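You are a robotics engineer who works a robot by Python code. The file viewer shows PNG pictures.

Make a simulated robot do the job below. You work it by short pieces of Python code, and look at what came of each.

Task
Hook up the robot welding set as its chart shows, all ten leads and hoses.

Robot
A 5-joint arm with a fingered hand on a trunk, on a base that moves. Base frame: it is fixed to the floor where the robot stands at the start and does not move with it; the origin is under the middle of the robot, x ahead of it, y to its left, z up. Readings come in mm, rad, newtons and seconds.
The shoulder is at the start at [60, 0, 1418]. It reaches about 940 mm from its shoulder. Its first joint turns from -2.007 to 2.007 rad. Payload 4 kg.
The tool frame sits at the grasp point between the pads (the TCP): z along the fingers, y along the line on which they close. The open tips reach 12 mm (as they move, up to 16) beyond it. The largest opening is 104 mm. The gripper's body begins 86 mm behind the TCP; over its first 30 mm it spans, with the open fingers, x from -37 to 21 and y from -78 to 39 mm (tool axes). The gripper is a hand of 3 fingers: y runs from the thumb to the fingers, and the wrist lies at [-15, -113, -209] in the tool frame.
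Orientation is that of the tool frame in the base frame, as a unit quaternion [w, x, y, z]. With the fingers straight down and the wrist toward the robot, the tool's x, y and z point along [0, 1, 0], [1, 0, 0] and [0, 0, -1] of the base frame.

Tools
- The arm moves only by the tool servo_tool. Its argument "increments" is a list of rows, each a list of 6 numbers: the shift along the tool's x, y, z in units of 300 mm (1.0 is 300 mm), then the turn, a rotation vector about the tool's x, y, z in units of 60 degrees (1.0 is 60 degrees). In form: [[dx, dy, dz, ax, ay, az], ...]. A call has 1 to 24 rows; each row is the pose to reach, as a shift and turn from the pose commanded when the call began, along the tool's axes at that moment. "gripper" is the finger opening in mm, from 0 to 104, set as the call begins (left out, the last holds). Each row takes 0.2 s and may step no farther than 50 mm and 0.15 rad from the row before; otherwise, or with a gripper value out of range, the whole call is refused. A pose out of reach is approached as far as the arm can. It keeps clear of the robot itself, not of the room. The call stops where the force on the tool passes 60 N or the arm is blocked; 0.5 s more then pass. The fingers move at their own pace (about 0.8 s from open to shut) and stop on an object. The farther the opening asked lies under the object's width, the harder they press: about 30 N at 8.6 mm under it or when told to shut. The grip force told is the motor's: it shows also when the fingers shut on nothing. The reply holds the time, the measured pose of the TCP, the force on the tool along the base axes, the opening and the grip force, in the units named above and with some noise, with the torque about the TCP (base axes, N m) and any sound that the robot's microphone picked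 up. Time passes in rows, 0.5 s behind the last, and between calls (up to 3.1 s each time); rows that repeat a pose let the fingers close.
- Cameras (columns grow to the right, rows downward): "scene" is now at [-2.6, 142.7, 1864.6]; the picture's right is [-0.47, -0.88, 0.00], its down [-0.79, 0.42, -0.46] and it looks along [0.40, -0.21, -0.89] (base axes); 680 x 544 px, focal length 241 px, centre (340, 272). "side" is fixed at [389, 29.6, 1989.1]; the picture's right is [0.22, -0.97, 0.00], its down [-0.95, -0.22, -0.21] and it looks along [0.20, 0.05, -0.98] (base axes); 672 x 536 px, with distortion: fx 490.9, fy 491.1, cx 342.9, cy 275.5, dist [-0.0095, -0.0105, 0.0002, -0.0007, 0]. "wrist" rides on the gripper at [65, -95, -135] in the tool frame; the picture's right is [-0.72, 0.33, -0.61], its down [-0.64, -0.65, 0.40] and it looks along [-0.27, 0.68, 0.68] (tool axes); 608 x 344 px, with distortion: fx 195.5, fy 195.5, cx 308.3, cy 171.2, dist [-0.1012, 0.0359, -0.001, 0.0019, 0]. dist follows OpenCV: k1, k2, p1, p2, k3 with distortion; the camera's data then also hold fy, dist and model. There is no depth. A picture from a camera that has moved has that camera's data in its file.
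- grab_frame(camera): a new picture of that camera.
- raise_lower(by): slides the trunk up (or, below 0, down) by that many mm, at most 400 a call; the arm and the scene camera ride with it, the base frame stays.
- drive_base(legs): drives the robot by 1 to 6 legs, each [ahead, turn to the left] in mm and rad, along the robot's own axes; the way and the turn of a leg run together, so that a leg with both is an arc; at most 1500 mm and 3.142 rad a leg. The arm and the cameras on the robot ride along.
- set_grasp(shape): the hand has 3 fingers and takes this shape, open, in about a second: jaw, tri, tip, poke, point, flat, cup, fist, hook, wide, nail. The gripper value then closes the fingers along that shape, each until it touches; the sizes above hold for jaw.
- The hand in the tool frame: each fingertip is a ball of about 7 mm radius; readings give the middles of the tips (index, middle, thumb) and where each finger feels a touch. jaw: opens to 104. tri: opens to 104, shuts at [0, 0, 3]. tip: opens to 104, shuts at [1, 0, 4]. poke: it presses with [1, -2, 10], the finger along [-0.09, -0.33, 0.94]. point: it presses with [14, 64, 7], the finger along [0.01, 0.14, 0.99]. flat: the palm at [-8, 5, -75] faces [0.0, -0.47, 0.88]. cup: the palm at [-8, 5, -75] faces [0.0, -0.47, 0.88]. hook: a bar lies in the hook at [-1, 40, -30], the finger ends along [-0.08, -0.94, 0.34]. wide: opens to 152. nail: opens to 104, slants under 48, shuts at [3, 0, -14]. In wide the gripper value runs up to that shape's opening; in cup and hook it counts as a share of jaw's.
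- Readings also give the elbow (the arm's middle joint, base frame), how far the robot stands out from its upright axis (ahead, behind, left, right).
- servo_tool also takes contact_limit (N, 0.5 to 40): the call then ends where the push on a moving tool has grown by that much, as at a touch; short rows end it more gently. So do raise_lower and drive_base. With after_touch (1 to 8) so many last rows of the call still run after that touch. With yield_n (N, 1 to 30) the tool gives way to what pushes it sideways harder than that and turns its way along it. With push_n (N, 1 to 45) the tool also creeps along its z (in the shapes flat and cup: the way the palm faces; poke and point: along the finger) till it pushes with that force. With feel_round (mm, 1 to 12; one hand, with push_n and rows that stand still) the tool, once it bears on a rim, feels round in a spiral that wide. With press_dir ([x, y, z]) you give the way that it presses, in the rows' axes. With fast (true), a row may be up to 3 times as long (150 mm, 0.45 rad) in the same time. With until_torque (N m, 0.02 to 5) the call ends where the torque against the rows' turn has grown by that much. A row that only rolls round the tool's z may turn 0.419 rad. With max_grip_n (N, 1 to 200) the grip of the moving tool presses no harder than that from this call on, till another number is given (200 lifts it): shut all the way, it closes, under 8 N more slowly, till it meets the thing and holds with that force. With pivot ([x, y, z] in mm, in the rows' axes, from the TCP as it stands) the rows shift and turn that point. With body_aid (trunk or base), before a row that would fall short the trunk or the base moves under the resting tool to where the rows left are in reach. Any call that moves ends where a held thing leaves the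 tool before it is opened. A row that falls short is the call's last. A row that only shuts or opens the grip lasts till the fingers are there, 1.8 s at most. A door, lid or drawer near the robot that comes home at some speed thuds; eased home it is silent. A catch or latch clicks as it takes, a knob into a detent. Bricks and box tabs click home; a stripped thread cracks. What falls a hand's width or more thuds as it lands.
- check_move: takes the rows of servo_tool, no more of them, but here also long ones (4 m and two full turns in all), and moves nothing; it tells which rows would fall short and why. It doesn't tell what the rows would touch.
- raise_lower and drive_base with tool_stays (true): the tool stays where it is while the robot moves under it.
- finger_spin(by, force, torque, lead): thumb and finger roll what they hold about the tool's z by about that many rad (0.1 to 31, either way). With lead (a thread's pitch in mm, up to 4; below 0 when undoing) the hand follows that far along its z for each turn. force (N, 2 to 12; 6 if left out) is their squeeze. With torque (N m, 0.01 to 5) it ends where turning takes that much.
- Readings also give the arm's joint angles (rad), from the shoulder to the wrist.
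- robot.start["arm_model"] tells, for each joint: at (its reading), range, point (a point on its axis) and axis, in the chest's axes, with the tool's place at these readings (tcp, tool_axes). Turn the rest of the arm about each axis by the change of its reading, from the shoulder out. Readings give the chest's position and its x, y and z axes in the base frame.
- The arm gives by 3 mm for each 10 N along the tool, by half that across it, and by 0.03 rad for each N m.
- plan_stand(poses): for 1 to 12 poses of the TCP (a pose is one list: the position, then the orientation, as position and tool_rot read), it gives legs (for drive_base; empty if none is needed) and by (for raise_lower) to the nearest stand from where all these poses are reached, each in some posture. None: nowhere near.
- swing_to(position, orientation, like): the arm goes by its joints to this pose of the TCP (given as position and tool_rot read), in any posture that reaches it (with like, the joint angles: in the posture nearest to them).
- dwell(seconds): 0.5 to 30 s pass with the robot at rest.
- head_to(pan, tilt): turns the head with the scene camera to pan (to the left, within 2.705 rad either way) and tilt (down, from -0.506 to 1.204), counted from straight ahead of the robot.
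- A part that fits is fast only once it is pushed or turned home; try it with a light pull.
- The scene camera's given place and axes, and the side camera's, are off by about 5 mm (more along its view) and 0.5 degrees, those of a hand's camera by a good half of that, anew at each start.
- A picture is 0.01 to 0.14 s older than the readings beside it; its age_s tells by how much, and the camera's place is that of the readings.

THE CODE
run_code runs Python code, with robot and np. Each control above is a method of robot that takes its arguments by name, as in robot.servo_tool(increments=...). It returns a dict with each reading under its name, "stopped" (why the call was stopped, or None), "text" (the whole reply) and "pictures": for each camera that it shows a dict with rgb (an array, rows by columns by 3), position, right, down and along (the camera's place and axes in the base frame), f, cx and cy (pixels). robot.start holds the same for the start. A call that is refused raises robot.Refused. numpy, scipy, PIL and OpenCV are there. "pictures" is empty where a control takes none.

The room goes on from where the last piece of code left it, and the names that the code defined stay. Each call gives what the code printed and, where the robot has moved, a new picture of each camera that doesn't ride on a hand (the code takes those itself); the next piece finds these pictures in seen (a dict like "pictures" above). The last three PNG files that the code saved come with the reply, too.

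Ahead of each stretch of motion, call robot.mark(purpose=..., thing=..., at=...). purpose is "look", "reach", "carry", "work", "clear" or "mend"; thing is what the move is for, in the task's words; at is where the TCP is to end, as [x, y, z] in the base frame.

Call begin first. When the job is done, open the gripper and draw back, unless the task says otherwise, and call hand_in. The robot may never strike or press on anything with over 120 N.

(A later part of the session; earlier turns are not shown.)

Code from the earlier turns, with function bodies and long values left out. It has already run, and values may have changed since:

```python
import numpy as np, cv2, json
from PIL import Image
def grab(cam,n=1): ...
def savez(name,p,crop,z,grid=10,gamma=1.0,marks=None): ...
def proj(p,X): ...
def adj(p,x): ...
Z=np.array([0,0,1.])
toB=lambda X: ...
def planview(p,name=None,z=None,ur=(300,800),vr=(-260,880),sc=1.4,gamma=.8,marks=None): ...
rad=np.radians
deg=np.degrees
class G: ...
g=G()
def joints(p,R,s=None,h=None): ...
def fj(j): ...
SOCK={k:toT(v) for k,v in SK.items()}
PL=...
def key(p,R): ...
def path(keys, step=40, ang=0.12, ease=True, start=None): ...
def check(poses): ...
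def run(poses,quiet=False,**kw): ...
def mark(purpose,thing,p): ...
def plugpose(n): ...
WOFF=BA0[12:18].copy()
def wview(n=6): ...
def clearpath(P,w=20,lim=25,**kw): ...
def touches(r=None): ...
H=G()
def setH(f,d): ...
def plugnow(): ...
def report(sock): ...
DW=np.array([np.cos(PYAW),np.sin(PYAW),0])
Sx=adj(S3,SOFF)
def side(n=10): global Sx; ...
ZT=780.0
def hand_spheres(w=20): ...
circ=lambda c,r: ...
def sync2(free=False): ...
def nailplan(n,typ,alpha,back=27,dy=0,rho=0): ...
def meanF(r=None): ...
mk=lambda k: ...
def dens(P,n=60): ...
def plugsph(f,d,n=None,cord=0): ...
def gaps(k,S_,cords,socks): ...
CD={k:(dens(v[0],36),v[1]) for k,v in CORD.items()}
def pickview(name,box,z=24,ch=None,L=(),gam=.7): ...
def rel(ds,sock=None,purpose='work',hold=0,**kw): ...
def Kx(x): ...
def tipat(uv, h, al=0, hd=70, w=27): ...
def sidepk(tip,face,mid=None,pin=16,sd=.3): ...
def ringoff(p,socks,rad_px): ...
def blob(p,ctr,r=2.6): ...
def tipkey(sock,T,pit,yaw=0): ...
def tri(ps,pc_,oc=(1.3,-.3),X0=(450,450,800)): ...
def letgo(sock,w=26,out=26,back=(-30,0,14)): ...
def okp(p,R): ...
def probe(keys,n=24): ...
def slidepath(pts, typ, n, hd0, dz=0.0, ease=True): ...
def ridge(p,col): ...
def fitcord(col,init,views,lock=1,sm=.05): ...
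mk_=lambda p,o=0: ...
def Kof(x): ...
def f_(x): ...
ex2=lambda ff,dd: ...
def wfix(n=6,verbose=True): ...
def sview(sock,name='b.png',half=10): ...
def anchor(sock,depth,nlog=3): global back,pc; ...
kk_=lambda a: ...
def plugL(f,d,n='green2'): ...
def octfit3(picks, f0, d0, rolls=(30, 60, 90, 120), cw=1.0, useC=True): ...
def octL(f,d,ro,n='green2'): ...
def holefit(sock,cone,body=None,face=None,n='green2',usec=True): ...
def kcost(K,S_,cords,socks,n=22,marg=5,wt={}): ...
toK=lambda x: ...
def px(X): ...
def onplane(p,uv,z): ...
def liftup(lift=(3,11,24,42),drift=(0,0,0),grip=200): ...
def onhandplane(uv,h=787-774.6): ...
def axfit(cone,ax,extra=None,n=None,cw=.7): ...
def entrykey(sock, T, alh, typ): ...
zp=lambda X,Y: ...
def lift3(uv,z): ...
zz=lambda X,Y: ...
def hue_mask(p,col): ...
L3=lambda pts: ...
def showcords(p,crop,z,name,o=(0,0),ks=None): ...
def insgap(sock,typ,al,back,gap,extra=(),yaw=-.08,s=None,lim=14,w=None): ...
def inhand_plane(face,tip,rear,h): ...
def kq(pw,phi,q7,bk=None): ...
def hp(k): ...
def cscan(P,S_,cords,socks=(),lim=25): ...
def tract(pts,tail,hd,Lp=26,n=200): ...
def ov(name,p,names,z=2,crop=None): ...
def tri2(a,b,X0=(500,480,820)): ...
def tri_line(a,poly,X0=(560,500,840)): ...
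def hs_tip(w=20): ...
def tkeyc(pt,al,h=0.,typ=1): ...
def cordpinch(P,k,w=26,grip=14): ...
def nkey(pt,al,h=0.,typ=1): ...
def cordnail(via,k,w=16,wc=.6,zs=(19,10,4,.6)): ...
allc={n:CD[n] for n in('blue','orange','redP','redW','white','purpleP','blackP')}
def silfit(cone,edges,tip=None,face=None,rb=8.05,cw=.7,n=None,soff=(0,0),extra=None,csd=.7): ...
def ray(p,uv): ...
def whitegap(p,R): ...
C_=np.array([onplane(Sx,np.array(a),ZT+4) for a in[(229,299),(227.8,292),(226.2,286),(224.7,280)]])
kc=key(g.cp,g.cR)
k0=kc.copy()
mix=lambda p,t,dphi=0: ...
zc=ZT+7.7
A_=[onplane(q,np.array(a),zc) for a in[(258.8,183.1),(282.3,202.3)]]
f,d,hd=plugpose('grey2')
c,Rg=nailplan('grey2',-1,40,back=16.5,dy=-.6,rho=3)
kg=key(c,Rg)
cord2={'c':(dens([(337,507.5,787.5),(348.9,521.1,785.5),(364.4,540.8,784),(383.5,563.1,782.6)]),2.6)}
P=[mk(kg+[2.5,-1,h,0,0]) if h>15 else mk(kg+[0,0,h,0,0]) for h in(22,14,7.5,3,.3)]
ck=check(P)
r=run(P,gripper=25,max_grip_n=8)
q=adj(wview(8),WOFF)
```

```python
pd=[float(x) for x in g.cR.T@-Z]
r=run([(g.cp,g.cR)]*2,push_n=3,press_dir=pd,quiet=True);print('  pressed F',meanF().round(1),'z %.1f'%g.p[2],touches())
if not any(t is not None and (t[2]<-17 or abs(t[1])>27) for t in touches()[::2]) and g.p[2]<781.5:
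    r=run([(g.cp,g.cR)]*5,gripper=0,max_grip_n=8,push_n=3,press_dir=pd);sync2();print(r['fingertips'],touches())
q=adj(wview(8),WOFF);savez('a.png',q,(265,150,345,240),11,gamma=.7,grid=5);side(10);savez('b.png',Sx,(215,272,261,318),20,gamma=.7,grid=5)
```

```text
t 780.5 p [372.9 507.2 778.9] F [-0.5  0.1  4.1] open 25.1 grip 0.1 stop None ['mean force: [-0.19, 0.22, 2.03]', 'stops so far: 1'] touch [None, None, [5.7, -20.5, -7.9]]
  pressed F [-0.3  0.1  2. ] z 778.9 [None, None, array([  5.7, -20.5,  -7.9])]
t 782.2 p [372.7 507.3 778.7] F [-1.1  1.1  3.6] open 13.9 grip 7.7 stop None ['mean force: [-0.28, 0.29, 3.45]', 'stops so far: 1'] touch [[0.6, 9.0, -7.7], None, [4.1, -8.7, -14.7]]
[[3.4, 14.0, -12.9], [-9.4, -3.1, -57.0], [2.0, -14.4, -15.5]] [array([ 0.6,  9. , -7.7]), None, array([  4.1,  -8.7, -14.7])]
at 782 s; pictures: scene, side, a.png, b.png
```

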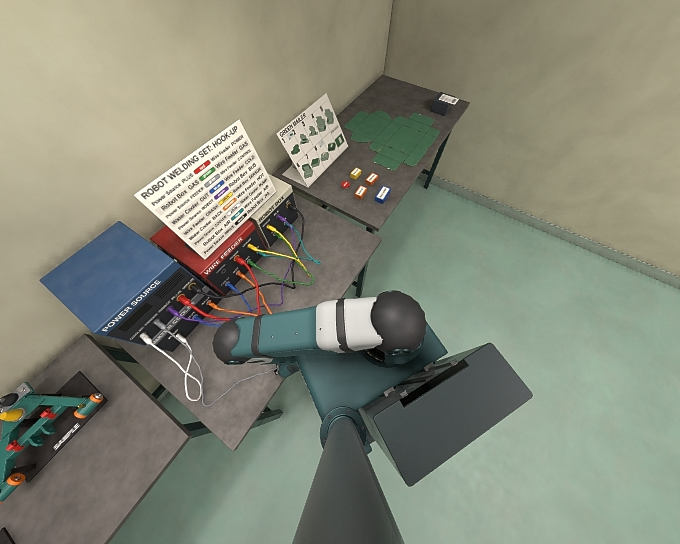

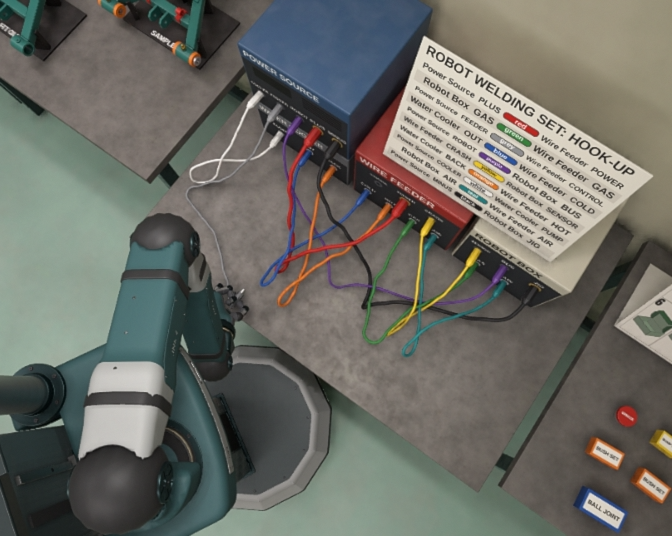

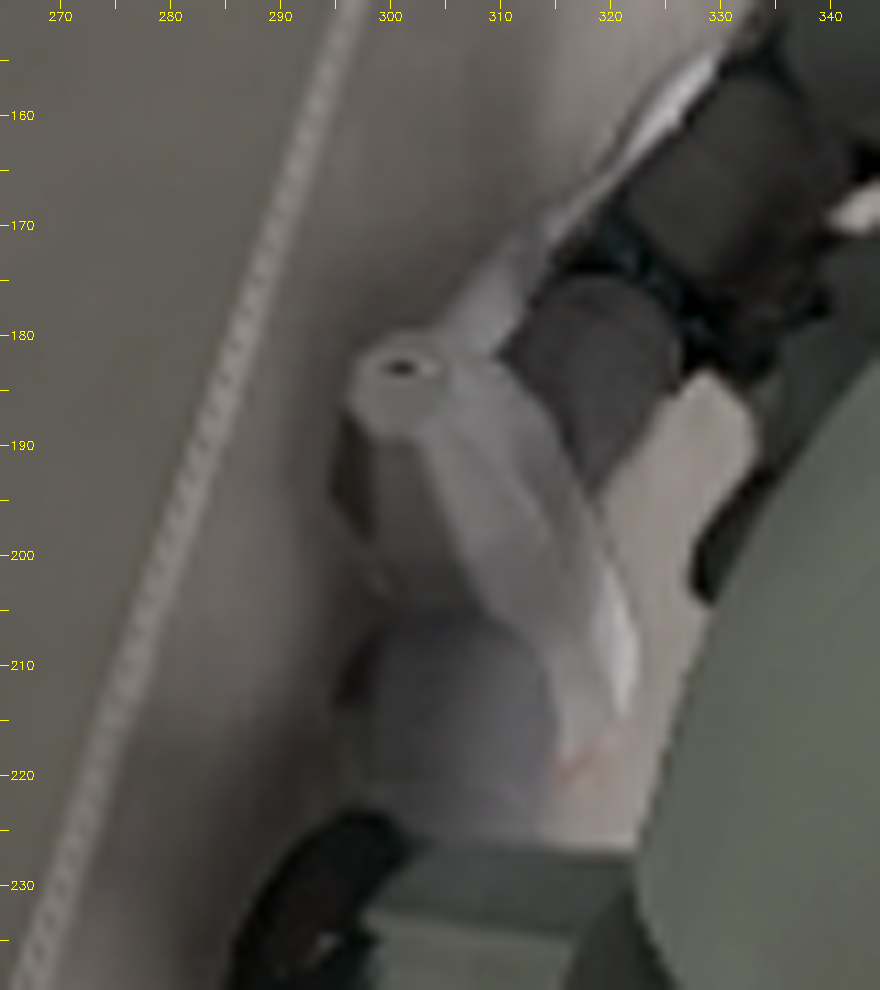

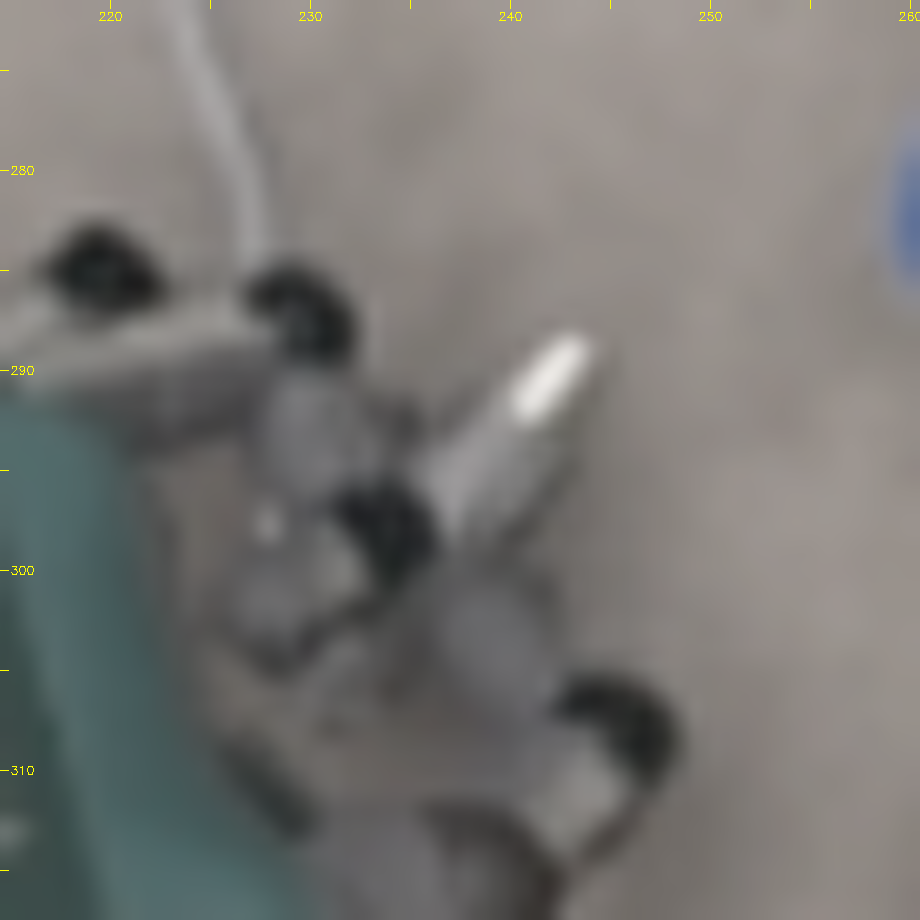

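```python
r=liftup(lift=(3,10,21,34),drift=(22,10,0),grip=18);print(touches())
q=adj(wview(12),WOFF);savez('a.png',q,(265,150,345,240),11,gamma=.7,grid=5);side(20)
ctr=proj(Sx,toB(g.p)).ravel();print(ctr);savez('b.png',Sx,(ctr[0]-20,ctr[1]-20,ctr[0]+20,ctr[1]+20),22,gamma=.7,grid=2)
Image.fromarray(cv2.resize(q['rgb'],None,fx=2,fy=2,interpolation=cv2.INTER_CUBIC)).save('c.png')
```

```text
t 784.4 p [395.9 515.7 811.2] F [-0.1  0.4  0.5] open 10.5 grip 7.8 stop None ['stops so far: 1'] touch [[0.5, 8.6, -8.9], None, [3.1, -8.0, -13.4]]
   off [-1.3 -3.7 -0. ] [-0.14 -0.16 -0.21]
[[3.0, 12.8, -12.4], [-9.5, -3.5, -59.4], [3.1, -13.2, -16.1]]
[array([ 0.5,  8.6, -8.9]), None, array([  3.1,  -8. , -13.4])]
[241.191 284.017]
at 784 s; pictures: scene, side, a.png, b.png, c.png
```

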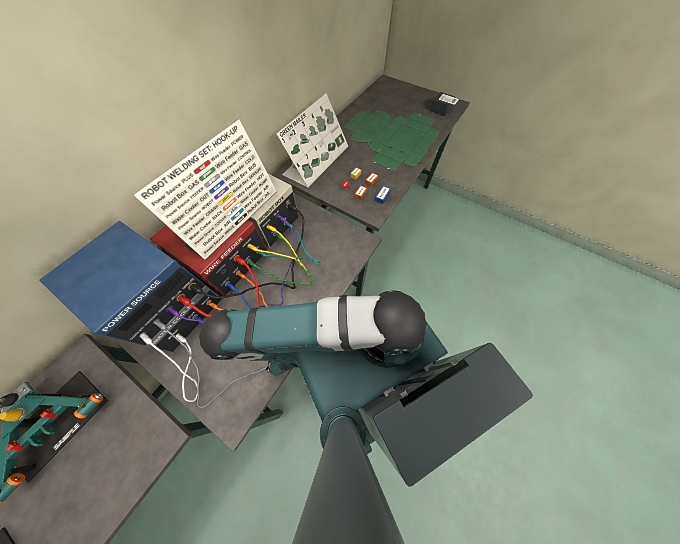

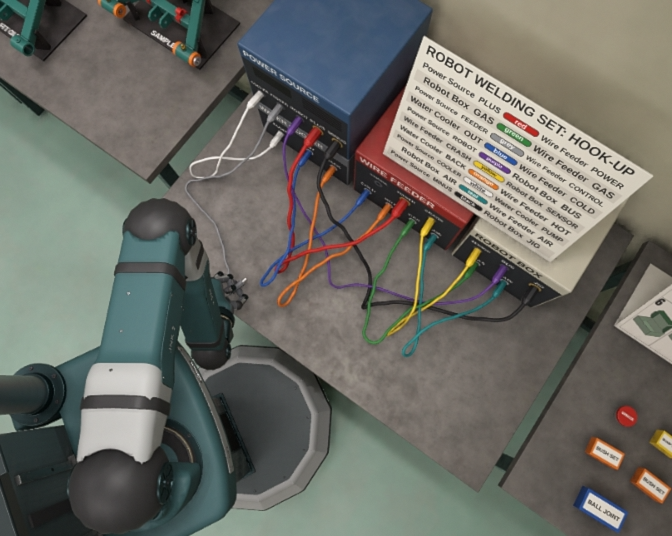

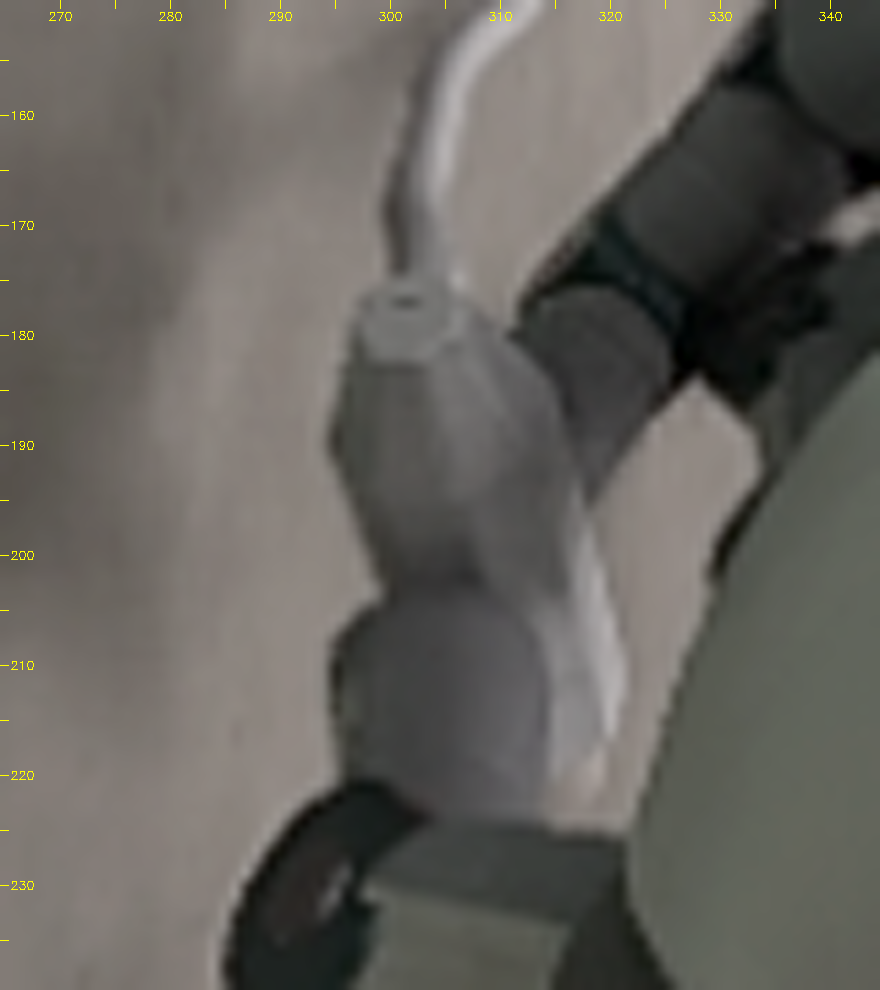

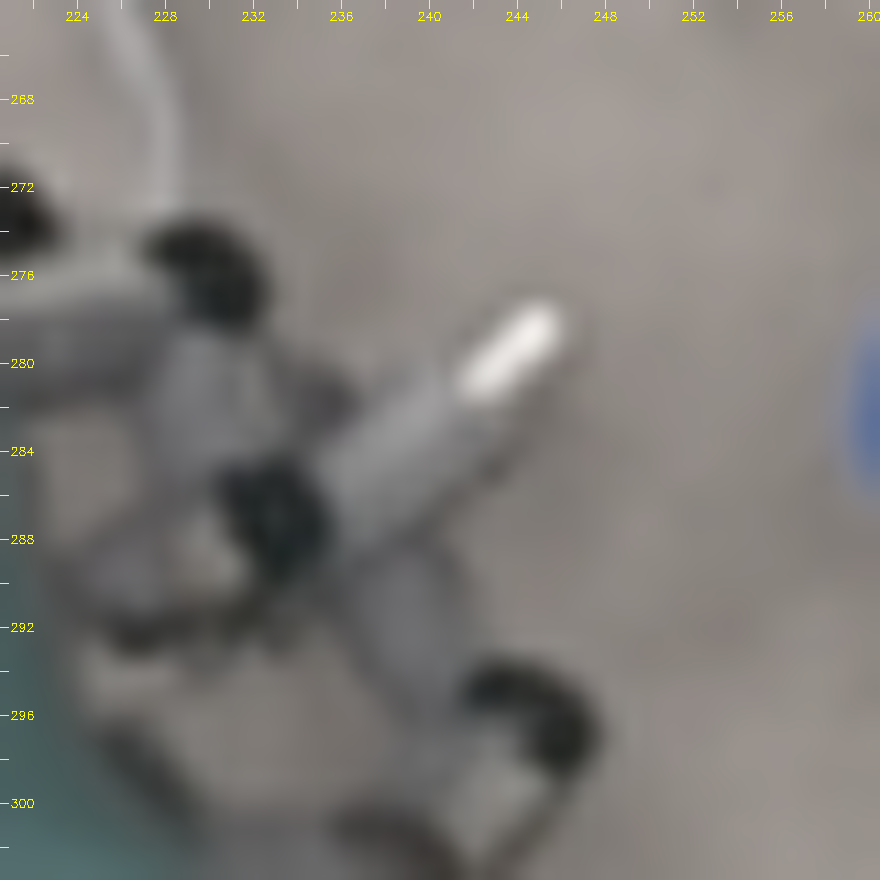

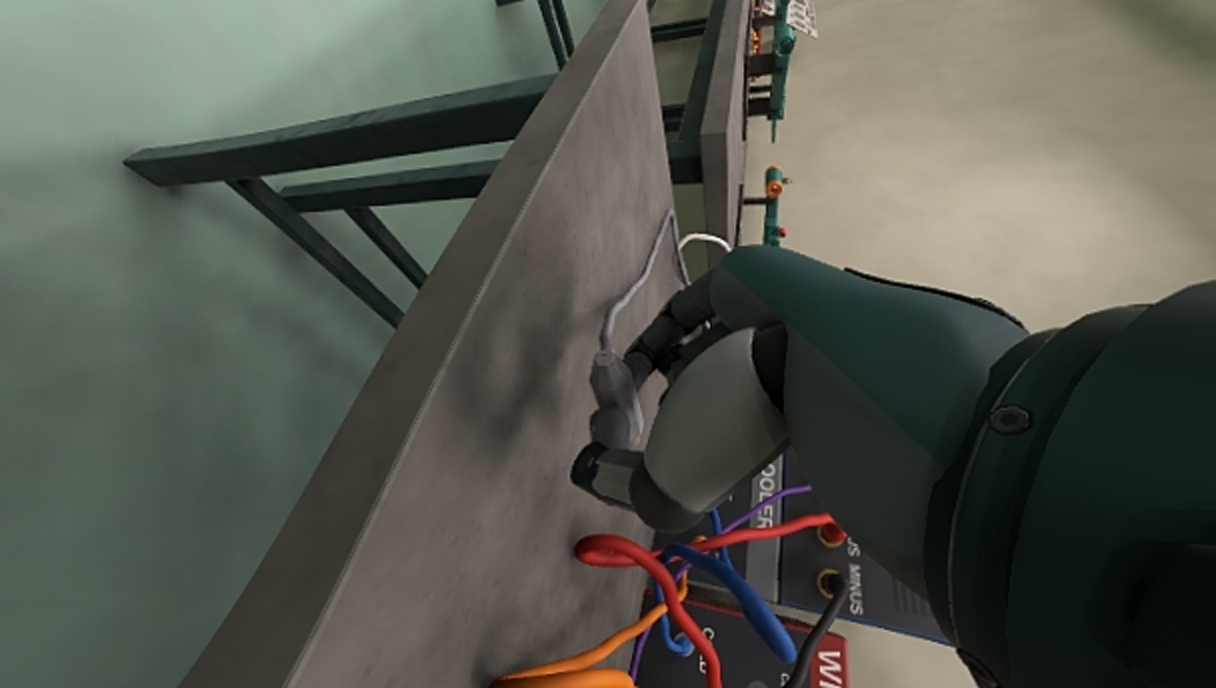

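```python
H.n='grey2';H.f=np.array([-11,0,0.]);H.d=np.array([-.75,0,.66])
g.p=q['tp'].copy()
E=[(294.7,190),(299,202),(316.3,190),(319,200),(321.3,209)]
f,d=silfit((301.8,178.7),E,(245.9,278.3),(242.2,281.8),cw=1.2);setH(f,d)
sock='WF_CONTROL';kc=key(g.cp,g.cR);al=deg(np.arcsin(H.d[2]))
kp=entrykey(sock,(-18,0,3),al,-1);kq_=entrykey(sock,(-55,0,28),al,-1)
print(kc.round(2),kq_.round(2),kp.round(2),fj(joints(*mk(kp))))
mix=lambda p,t,dphi=0:np.r_[p,kc[3:]*(1-t)+kq_[3:]*t+[rad(dphi),0]]
ks=[mix((425,535,850),.08,3),mix((470,540,910),.25,6),mix((535,490,975),.5,6),mix((620,415,985),.8,2),kq_,kp]
P=path(ks,step=36)
S_=np.vstack([hand_spheres(10),plugsph(H.f,H.d)])
allc.update({n:CD[n] for n in('black','yellowC','greenW') if n in CD})
print(len(P),check(P).split('\n')[0],cscan(P,S_,allc,['WF_POWER','WF_COLD','PS_MINUS','WF_HOT'],lim=35));print(clearpath(P,10,lim=30))
for p_ in P:print(p_[0].round(),fj(joints(*p_)))
print(CD['blackP'][0][::6].round().tolist())
ov('a.png',Sx,['blackP','redW','redP','purpleP'],z=5,crop=(250,100,450,320))
```

```text
res [ 0.1  0.  -0.2  0.7  0.3  0.3  0.   0.   0.1 -0.2  0.  -0.   0.2 -0.  -0.3]
in hand [-9.4  1.3 -2.4] [-0.776  0.076  0.626] alpha 38.8 back 14.3 pitch 1.5 heading -11.6 tip-sock [-353.6 -136.3 -164.6]
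[397.21 519.43 811.2    0.62  -0.91] [694.23 368.38 936.44   0.99  -1.8 ] [731.23 368.41 911.47   0.99  -1.81] D566 r514 radial7 j1 36 j2 1.25 j4 1.47 j6 -0.16 roll-104 pitch57
16 every row is in reach {'blue': (32, 1, 18), 'blackP': (-4, 13, 7), 'panel': (18, 15, 38)}
{}
[407. 527. 825.] D410 r203 radial35 j1 64 j2 1.54 j4 2.10 j6 -1.43 roll-53 pitch37
[426. 535. 852.] D397 r232 radial35 j1 64 j2 1.41 j4 2.15 j6 -1.28 roll-56 pitch40
[446. 538. 879.] D387 r260 radial34 j1 63 j2 1.28 j4 2.18 j6 -1.13 roll-60 pitch43
[466. 540. 906.] D383 r286 radial33 j1 62 j2 1.16 j4 2.20 j6 -0.98 roll-64 pitch46
[487. 534. 931.] D381 r308 radial31 j1 60 j2 1.06 j4 2.20 j6 -0.85 roll-68 pitch49
[506. 518. 955.] D378 r322 radial28 j1 57 j2 0.98 j4 2.21 j6 -0.75 roll-72 pitch50
[526. 498. 972.] D381 r336 radial25 j1 54 j2 0.93 j4 2.20 j6 -0.66 roll-76 pitch52
[551. 476. 978.] D393 r353 radial22 j1 50 j2 0.91 j4 2.16 j6 -0.58 roll-81 pitch53
[576. 453. 982.] D407 r371 radial19 j1 47 j2 0.91 j4 2.11 j6 -0.52 roll-85 pitch53
[601. 430. 984.] D424 r390 radial15 j1 44 j2 0.92 j4 2.05 j6 -0.46 roll-90 pitch54
[627. 409. 984.] D445 r412 radial13 j1 41 j2 0.94 j4 1.98 j6 -0.39 roll-94 pitch55
[651. 389. 972.] D470 r435 radial10 j1 39 j2 1.00 j4 1.88 j6 -0.33 roll-98 pitch56
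[674. 374. 952.] D498 r457 radial8 j1 37 j2 1.07 j4 1.77 j6 -0.29 roll-102 pitch56
[700. 368. 932.] D530 r483 radial7 j1 36 j2 1.16 j4 1.64 j6 -0.23 roll-103 pitch57
[721. 368. 918.] D555 r504 radial7 j1 36 j2 1.22 j4 1.52 j6 -0.18 roll-104 pitch57
[731. 368. 911.] D566 r514 radial7 j1 36 j2 1.25 j4 1.47 j6 -0.16 roll-104 pitch57
[[721.0, 491.0, 984.0], [673.0, 477.0, 962.0], [648.0, 442.0, 949.0], [626.0, 404.0, 925.0], [621.0, 363.0, 899.0], [610.0, 324.0, 872.0], [599.0, 285.0, 835.0], [562.0, 253.0, 803.0]]
at 784 s; pictures: scene, side, a.png
```

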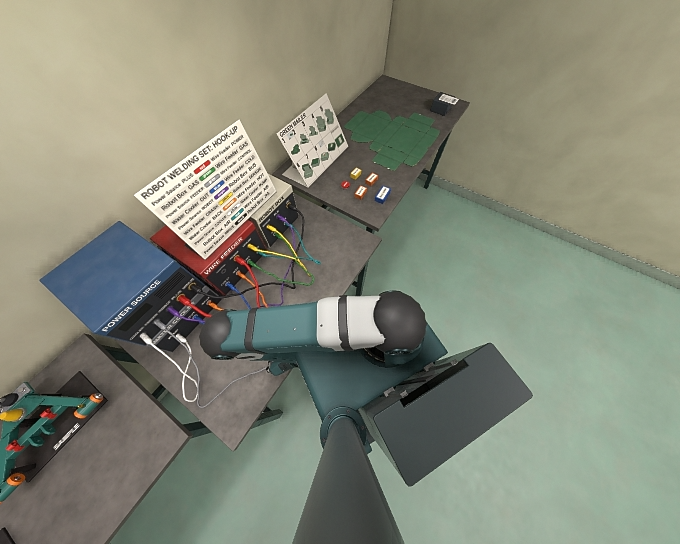

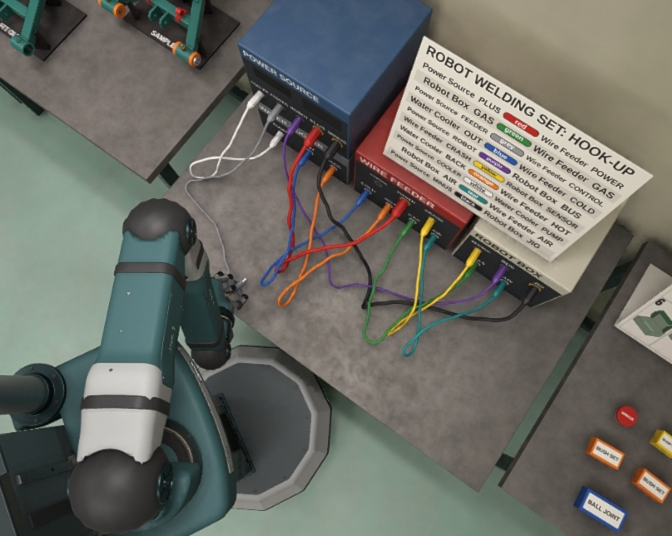

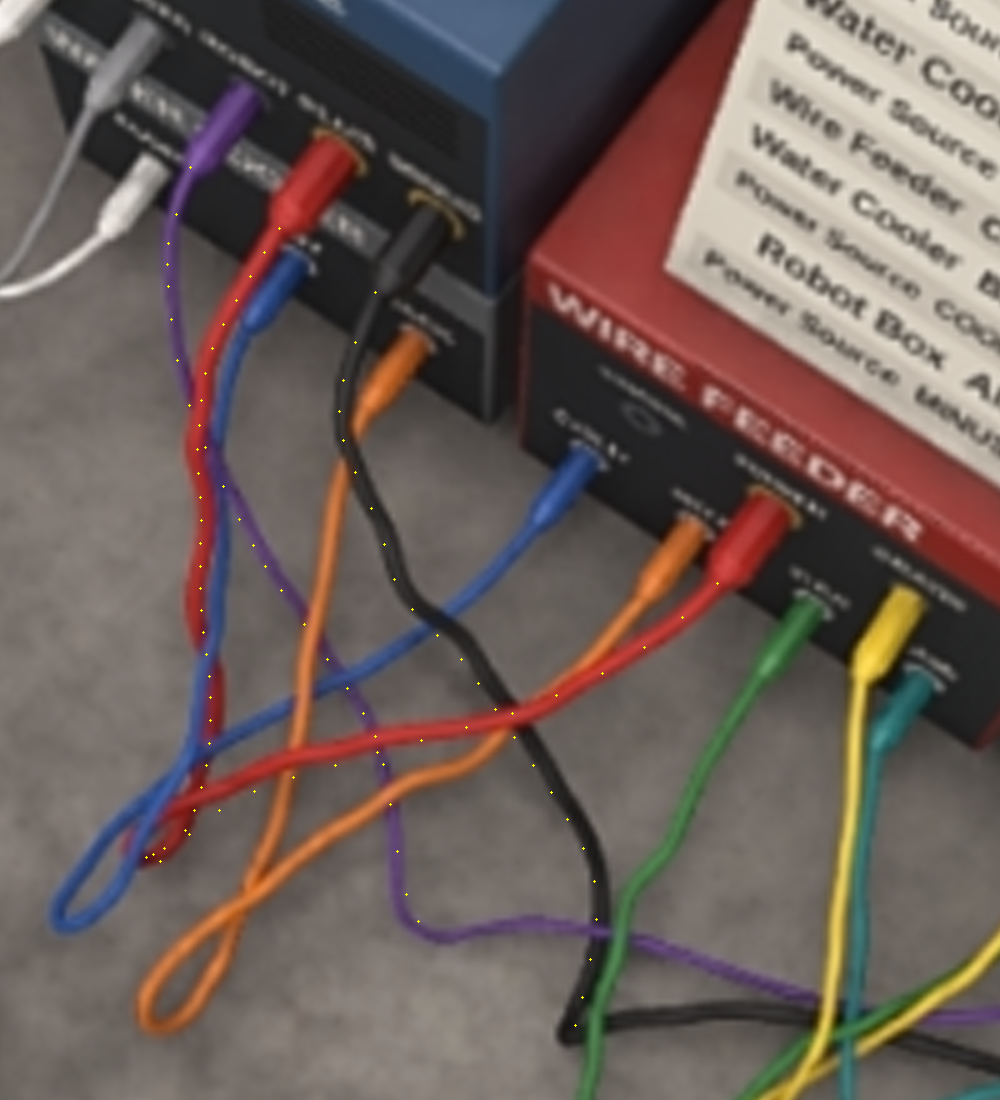

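```python
kp=entrykey(sock,(-16,0,3),al,-1);kq_=entrykey(sock,(-33,-6,32),al,-1)
ks=[mix((425,535,850),.08,3),mix((470,535,912),.25,6),mix((540,475,978),.5,6),mix((625,392,998),.8,2),mix((684,362,982),.95,0),kq_,kp]
P=path(ks,step=36)
Pf=path(ks,step=8,ang=.03)
print(len(P),check(P).split('\n')[0],cscan(Pf,S_,allc,['WF_POWER','WF_COLD','PS_MINUS','WF_HOT'],lim=35),len(Pf));print(clearpath(Pf,10,lim=40))
for gp in(12,0):
    k=entrykey(sock,(12-gp,0,0),al,-1);print(cscan([mk(k)],hand_spheres(10),allc,['WF_POWER','WF_COLD','PS_MINUS','WF_HOT'],lim=35),clearpath([mk(k)],10,lim=30))
```

```text
17 every row is in reach {'table': (33, 0, 43), 'blue': (31, 7, 18), 'blackP': (9, 66, 24), 'panel': (16, 67, 38)} 68
{'WF': (34.6, 11, 67), 'table': (35.8, 15, 0), 'WF_POWER': (39.5, 18, 67)}
{'blackP': (22, 0, 24), 'panel': (18, 0, 11)} {'WF': (18.6, 11, 0)}
{'blackP': (33, 0, 24), 'panel': (6, 0, 11)} {'WF': (6.6, 11, 0)}
at 784 s; pictures: scene, side
```

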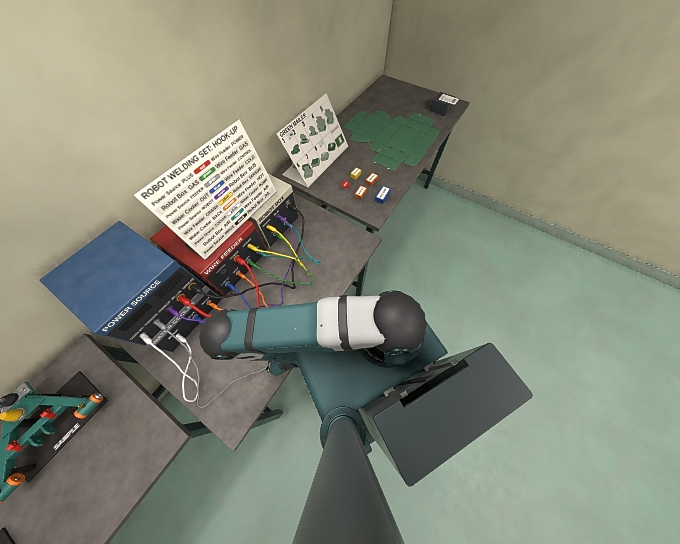

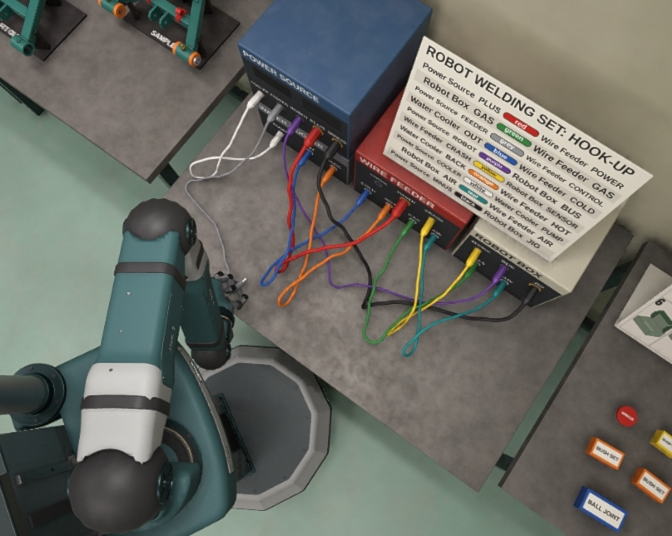

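```python
mark('carry','grey lead',kp[:3]);r=run(path(ks,step=32),gripper=0,max_grip_n=20);print(r['fingertips'],touches())
wfix(16);report(sock);side(30)
Image.fromarray(cv2.resize(q['rgb'],None,fx=2,fy=2,interpolation=cv2.INTER_CUBIC)).save('c.png')
pickview('a.png',(284,168,332,228),z=18,L=plugL(*plugnow(),'grey2'),gam=.8);sview(sock,'b.png',half=14)
```

```text
t 788.7 p [733.8 367.5 913. ] F [0.7 0.1 0. ] open 9.5 grip 8.4 stop None ['stops so far: 1'] touch [[1.0, 7.6, -11.1], None, [2.0, -7.5, -11.7]]
   off [ 0.6 -0.9  1.5] [-0.06 -0.12  0.14]
[[2.5, 12.2, -12.3], [-8.8, -2.8, -58.9], [3.5, -12.5, -16.3]] [array([  1. ,   7.6, -11.1]), None, array([  2. ,  -7.5, -11.7])]
camfix2 pts 191 [ 0.87 -0.49  0.55] sd [0.19 0.25 0.22] rms px 0.15 bias -0.19
tip-socket [-15.9   0.6   4.5] face gap 27.9 yaw 0.1 pitch -0.0
at 789 s; pictures: scene, side, c.png, a.png, b.png
```

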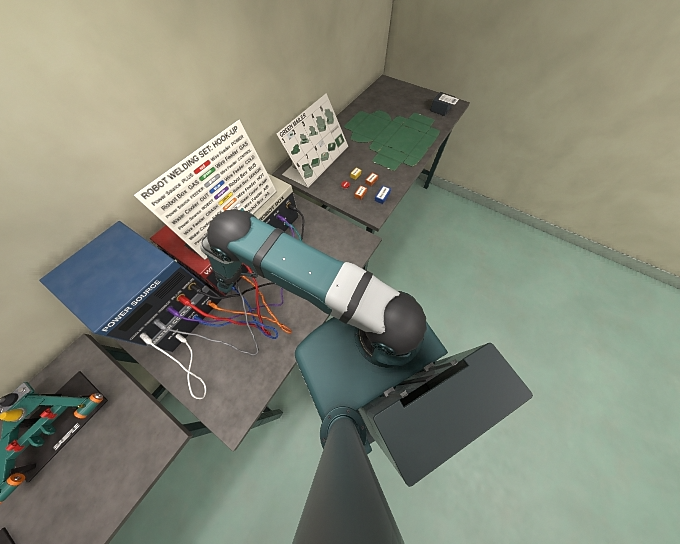

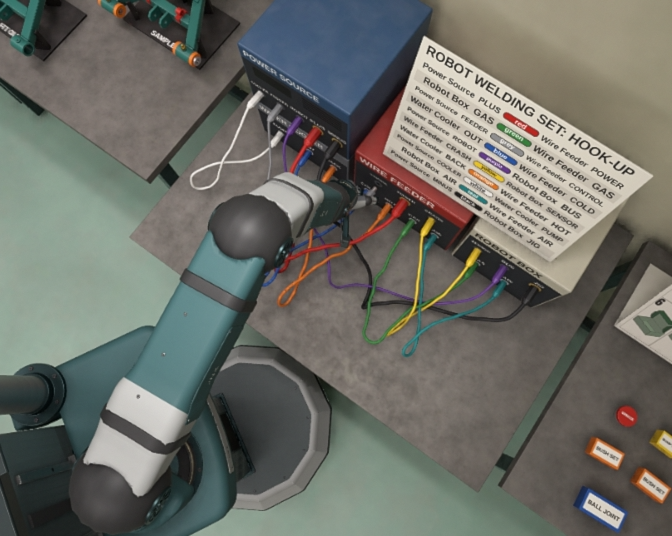

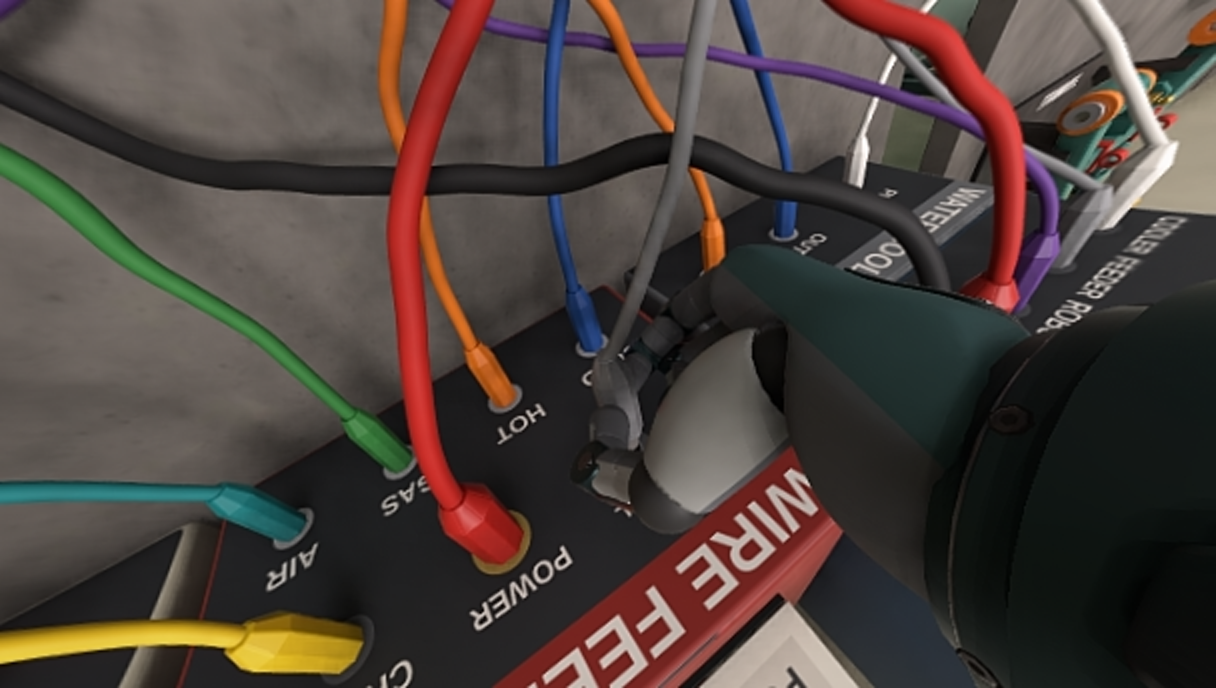

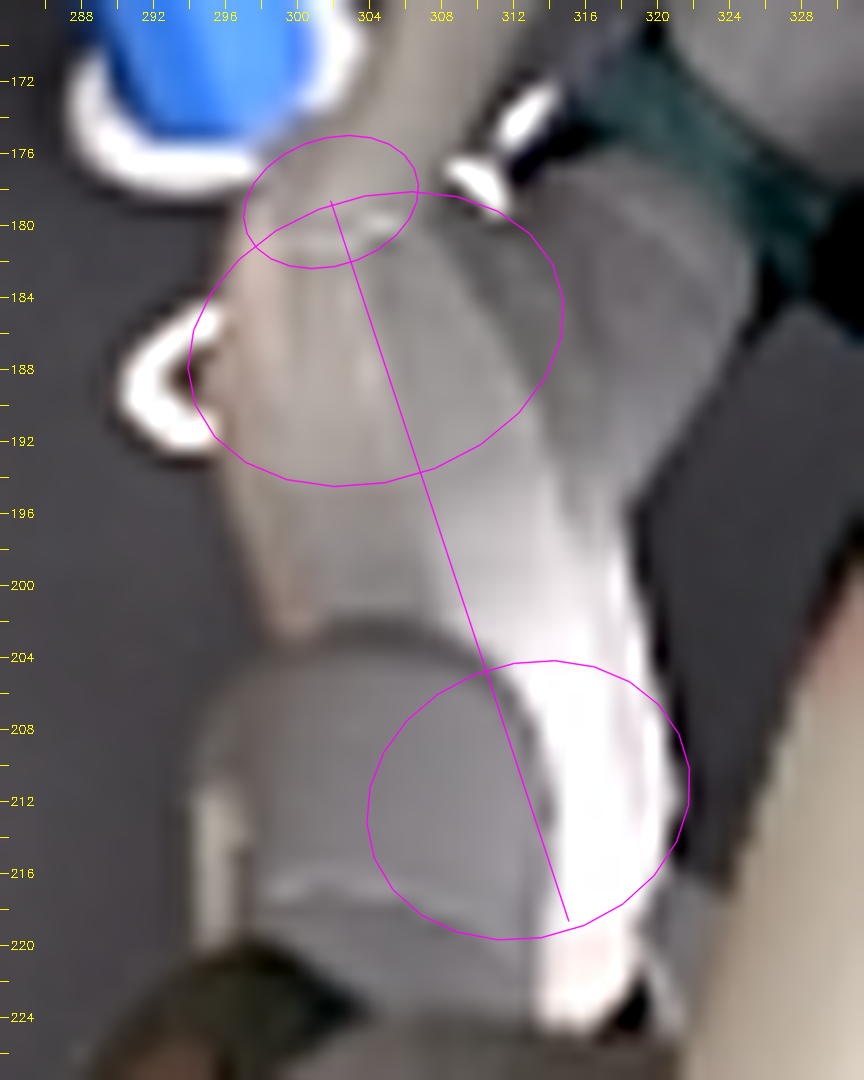

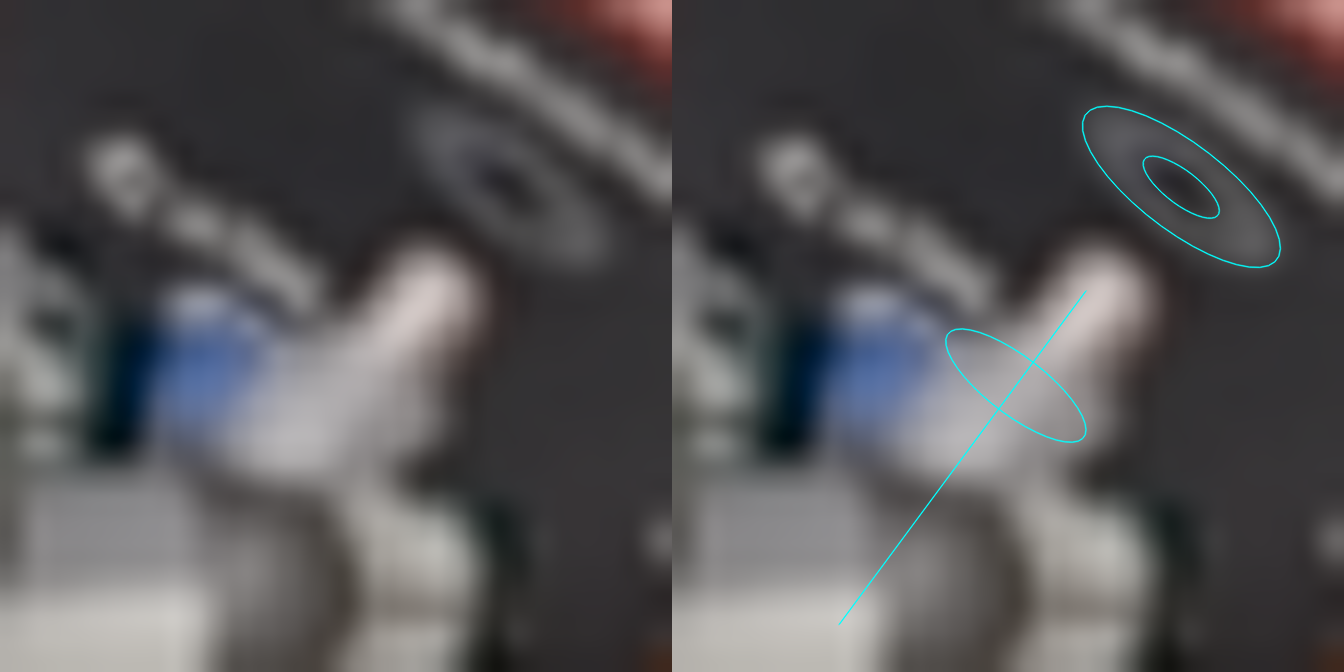

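```python
f,d=plugnow();ctr=proj(Sx,toB(f+10*d)).ravel();x0,y0=int(ctr[0])-10,int(ctr[1])-10
I=Sx['fl'][y0:y0+20,x0:x0+20].mean(2);print('   ',' '.join('%3d'%v for v in range(x0,x0+20)))
for j in range(20):print(y0+j,' '.join('%3d'%v for v in I[j]))
savez('b.png',Sx,(x0,y0,x0+20,y0+20),40,gamma=.7,grid=2)
print(proj(Sx,toB(SOCK[sock])),proj(Sx,toB(f+12*d)),proj(Sx,toB(f)))
pickview('a.png',(302,204,330,232),z=30,L=[circ(SOCK[sock],4.5),circ(SOCK[sock],11.7)],gam=.8)
```

```text
363 364 365 366 367 368 369 370 371 372 373 374 375 376 377 378 379 380 381 382
178  29  28  27  27  27  27  28  28  29  29  28  29  43  78  86  81  45  32  31  32
179  28  28  27  27  27  27  28  28  28  29  28  29  28  38  53  68  68  53  40  31
180  28  28  27  27  27  27  27  28  28  27  30  36  39  36  33  39  58  79  69  42
181  28  28  28  28  27  27  27  27  27  28  30  42  52  50  45  40  36  54  78  69
182  44  26  27  27  27  27  27  28  27  27  29  37  49  43  40  47  41  32  43  56
183  59  36  28  27  27  27  28  28  28  27  28  30  40  41  28  29  44  42  30  30
184  49  56  53  37  32  27  28  29  28  28  27  26  29  40  41  29  35  48  41  30
185  39  67  83  59  60  36  27  28  28  27  27  29  26  28  40  41  42  50  50  36
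186  28  34  47  60  79  67  40  29  27  27  44  63  55  32  28  34  40  48  50  37
187  29  36  41  44  68  89  78  47  26  37  78 114 110  64  30  27  30  33  34  31
188  38  74  93  71  48  52  81  50  37  70 111 142 124  81  36  27  28  29  29  29
189  34  65  78  72  81  56  57  64  73 102 137 132  96  65  33  28  29  29  30  30
190  30  53  63  69  72  87  85  91 108 123 126  98  67  42  29  29  30  30  30  30
191  39  63  72  75  80  97 100 107 115 115 102  78  51  32  29  30  30  30  30  31
192  50  70  77  82  98 110 115 116 116 108  94  78  47  29  30  30  30  30  30  30
193  52  66  72  87 103 115 123 119 109  96  90  80  50  31  30  30  31  31  31  31
194  52  54  63  84 105 121 124 117  98  87  82  62  38  29  30  30  31  31  31  31
195  64  56  51  64  85 100 104  98  87  83  58  34  27  28  30  30  31  32  32  32
196  81  72  50  44  49  56  59  68  86  94  69  41  36  30  29  30  32  32  32  32
197  89  85  63  53  52  49  44  47  81 108 104  88  74  41  23  25  31  31  32  31
[377.696 183.283] [373.731 187.6  ] [370.805 191.555]
at 789 s; pictures: b.png, a.png
```

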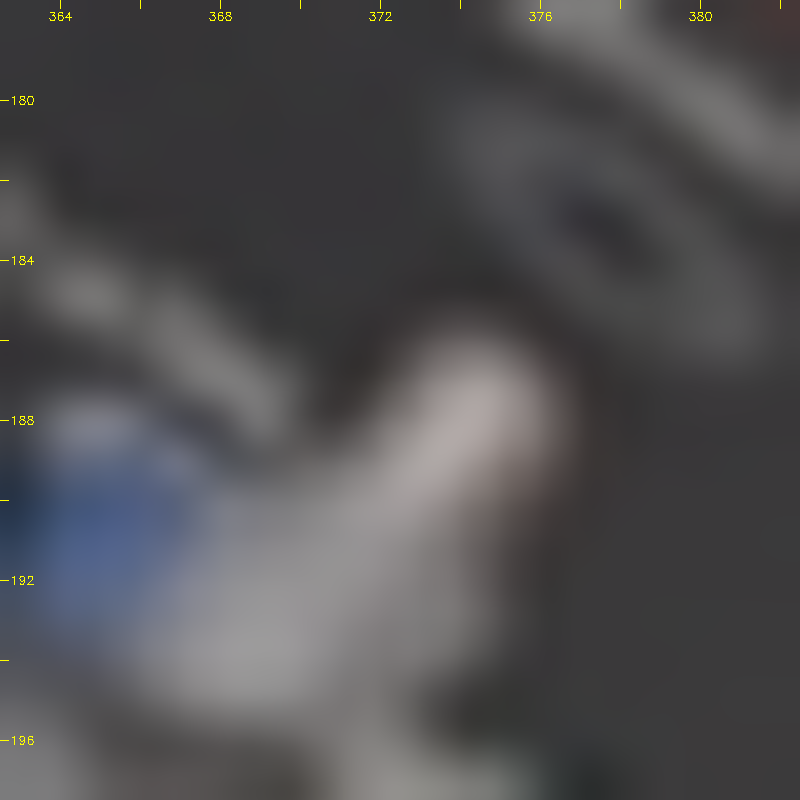

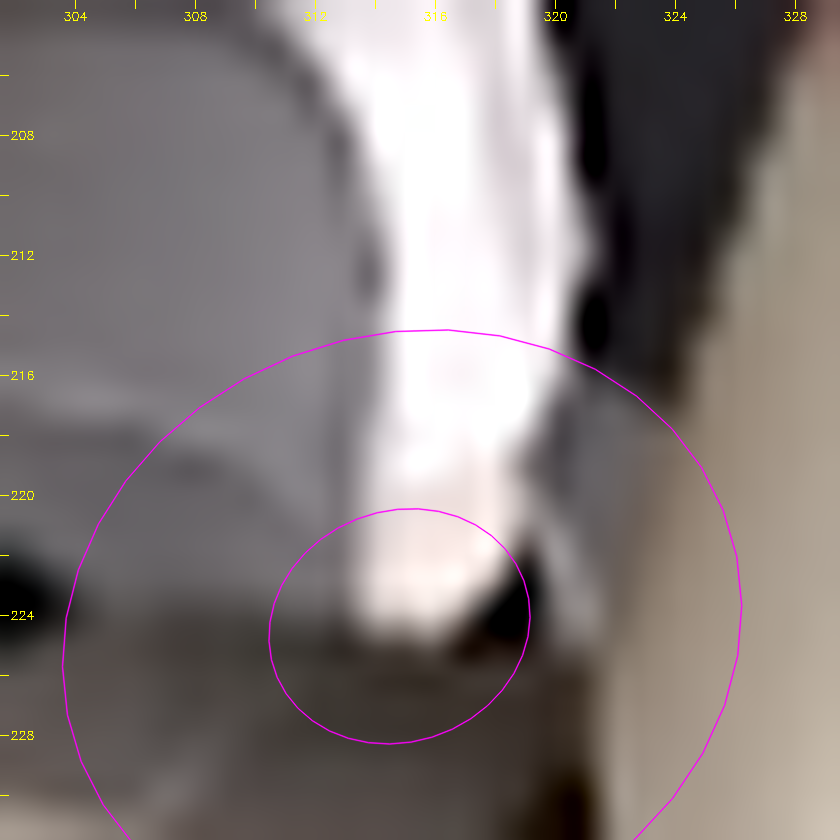

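```python
E=[(294.9,191),(298.3,203),(318.4,197),(319.6,204),(320.9,211)]
wt=lambda f,d:(proj(q,toB(f+12*d)).ravel()+[.4,.4]-[314.4,220.4])/.5
f,d=silfit((302.4,178.4),E,(374.7,187.6),(371.6,191.5),soff=(-.3,-.1),cw=1.2,extra=wt);setH(f,d);report(sock)
t=f+12*d-SOCK[sock];lat=t-(t@DW)*DW;gap=-(t@DW);print(lat,gap)
assert abs(lat[1])<4 and abs(lat[2])<6 and 10<gap<20
cv,cz=-lat[1],-lat[2]+.2
r=rel([(4,cv*.6,cz*.6),(gap-7,cv,cz),(gap-3.5,cv,cz),(gap-1,cv,cz),(gap+1.5,cv,cz),(gap+4,cv,cz)],sock,hold=1,contact_limit=3);print(touches())
sview(sock,'b.png',half=12);pickview('a.png',(284,168,332,228),z=18,L=plugL(*plugnow(),'grey2'),gam=.8)
```

```text
res [ 0.1  0.5  0.5  2.   1.8  1.   0.4  0.   0.5  0.  -0.  -1.7 -0.1 -1.  -0.1  0.2  0.9]
in hand [-9.8  0.2 -1.6] [-0.77   0.037  0.637] alpha 39.6 back 14.9 pitch 0.8 heading -2.0 tip-sock [-15.3  -1.1   5. ]
tip-socket [-15.3  -1.1   5. ] face gap 27.3 yaw -2.1 pitch 0.8
[ 0.002 -1.044  5.031] 15.272032183149266
t 790.8 p [750.5 368.1 908.4] F [-0.9 -0.7  1.3] open 9.6 grip 12.6 stop stopped in row 7: the force on the tool changed by as much as was asked; the commanded pose now lies on the row's line, as far along as the tool got ['stops so far: 1'] touch [[-0.1, 7.8, -10.4], None, [0.9, -7.8, -11.1]]
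tip-socket [2.2 0.1 0.4] face gap 9.8 yaw -2.1 pitch 0.8
  F [-0.9 -0.7  1.3] [ 0.01 -0.01  0.02] defl [-0.1 -1.   0.9] [] [[2.5, 12.2, -12.3], [-8.7, -2.8, -58.0], [4.2, -14.1, -15.7]]
[array([ -0.1,   7.8, -10.4]), None, array([  0.9,  -7.8, -11.1])]
at 791 s; pictures: scene, side, b.png, a.png
```

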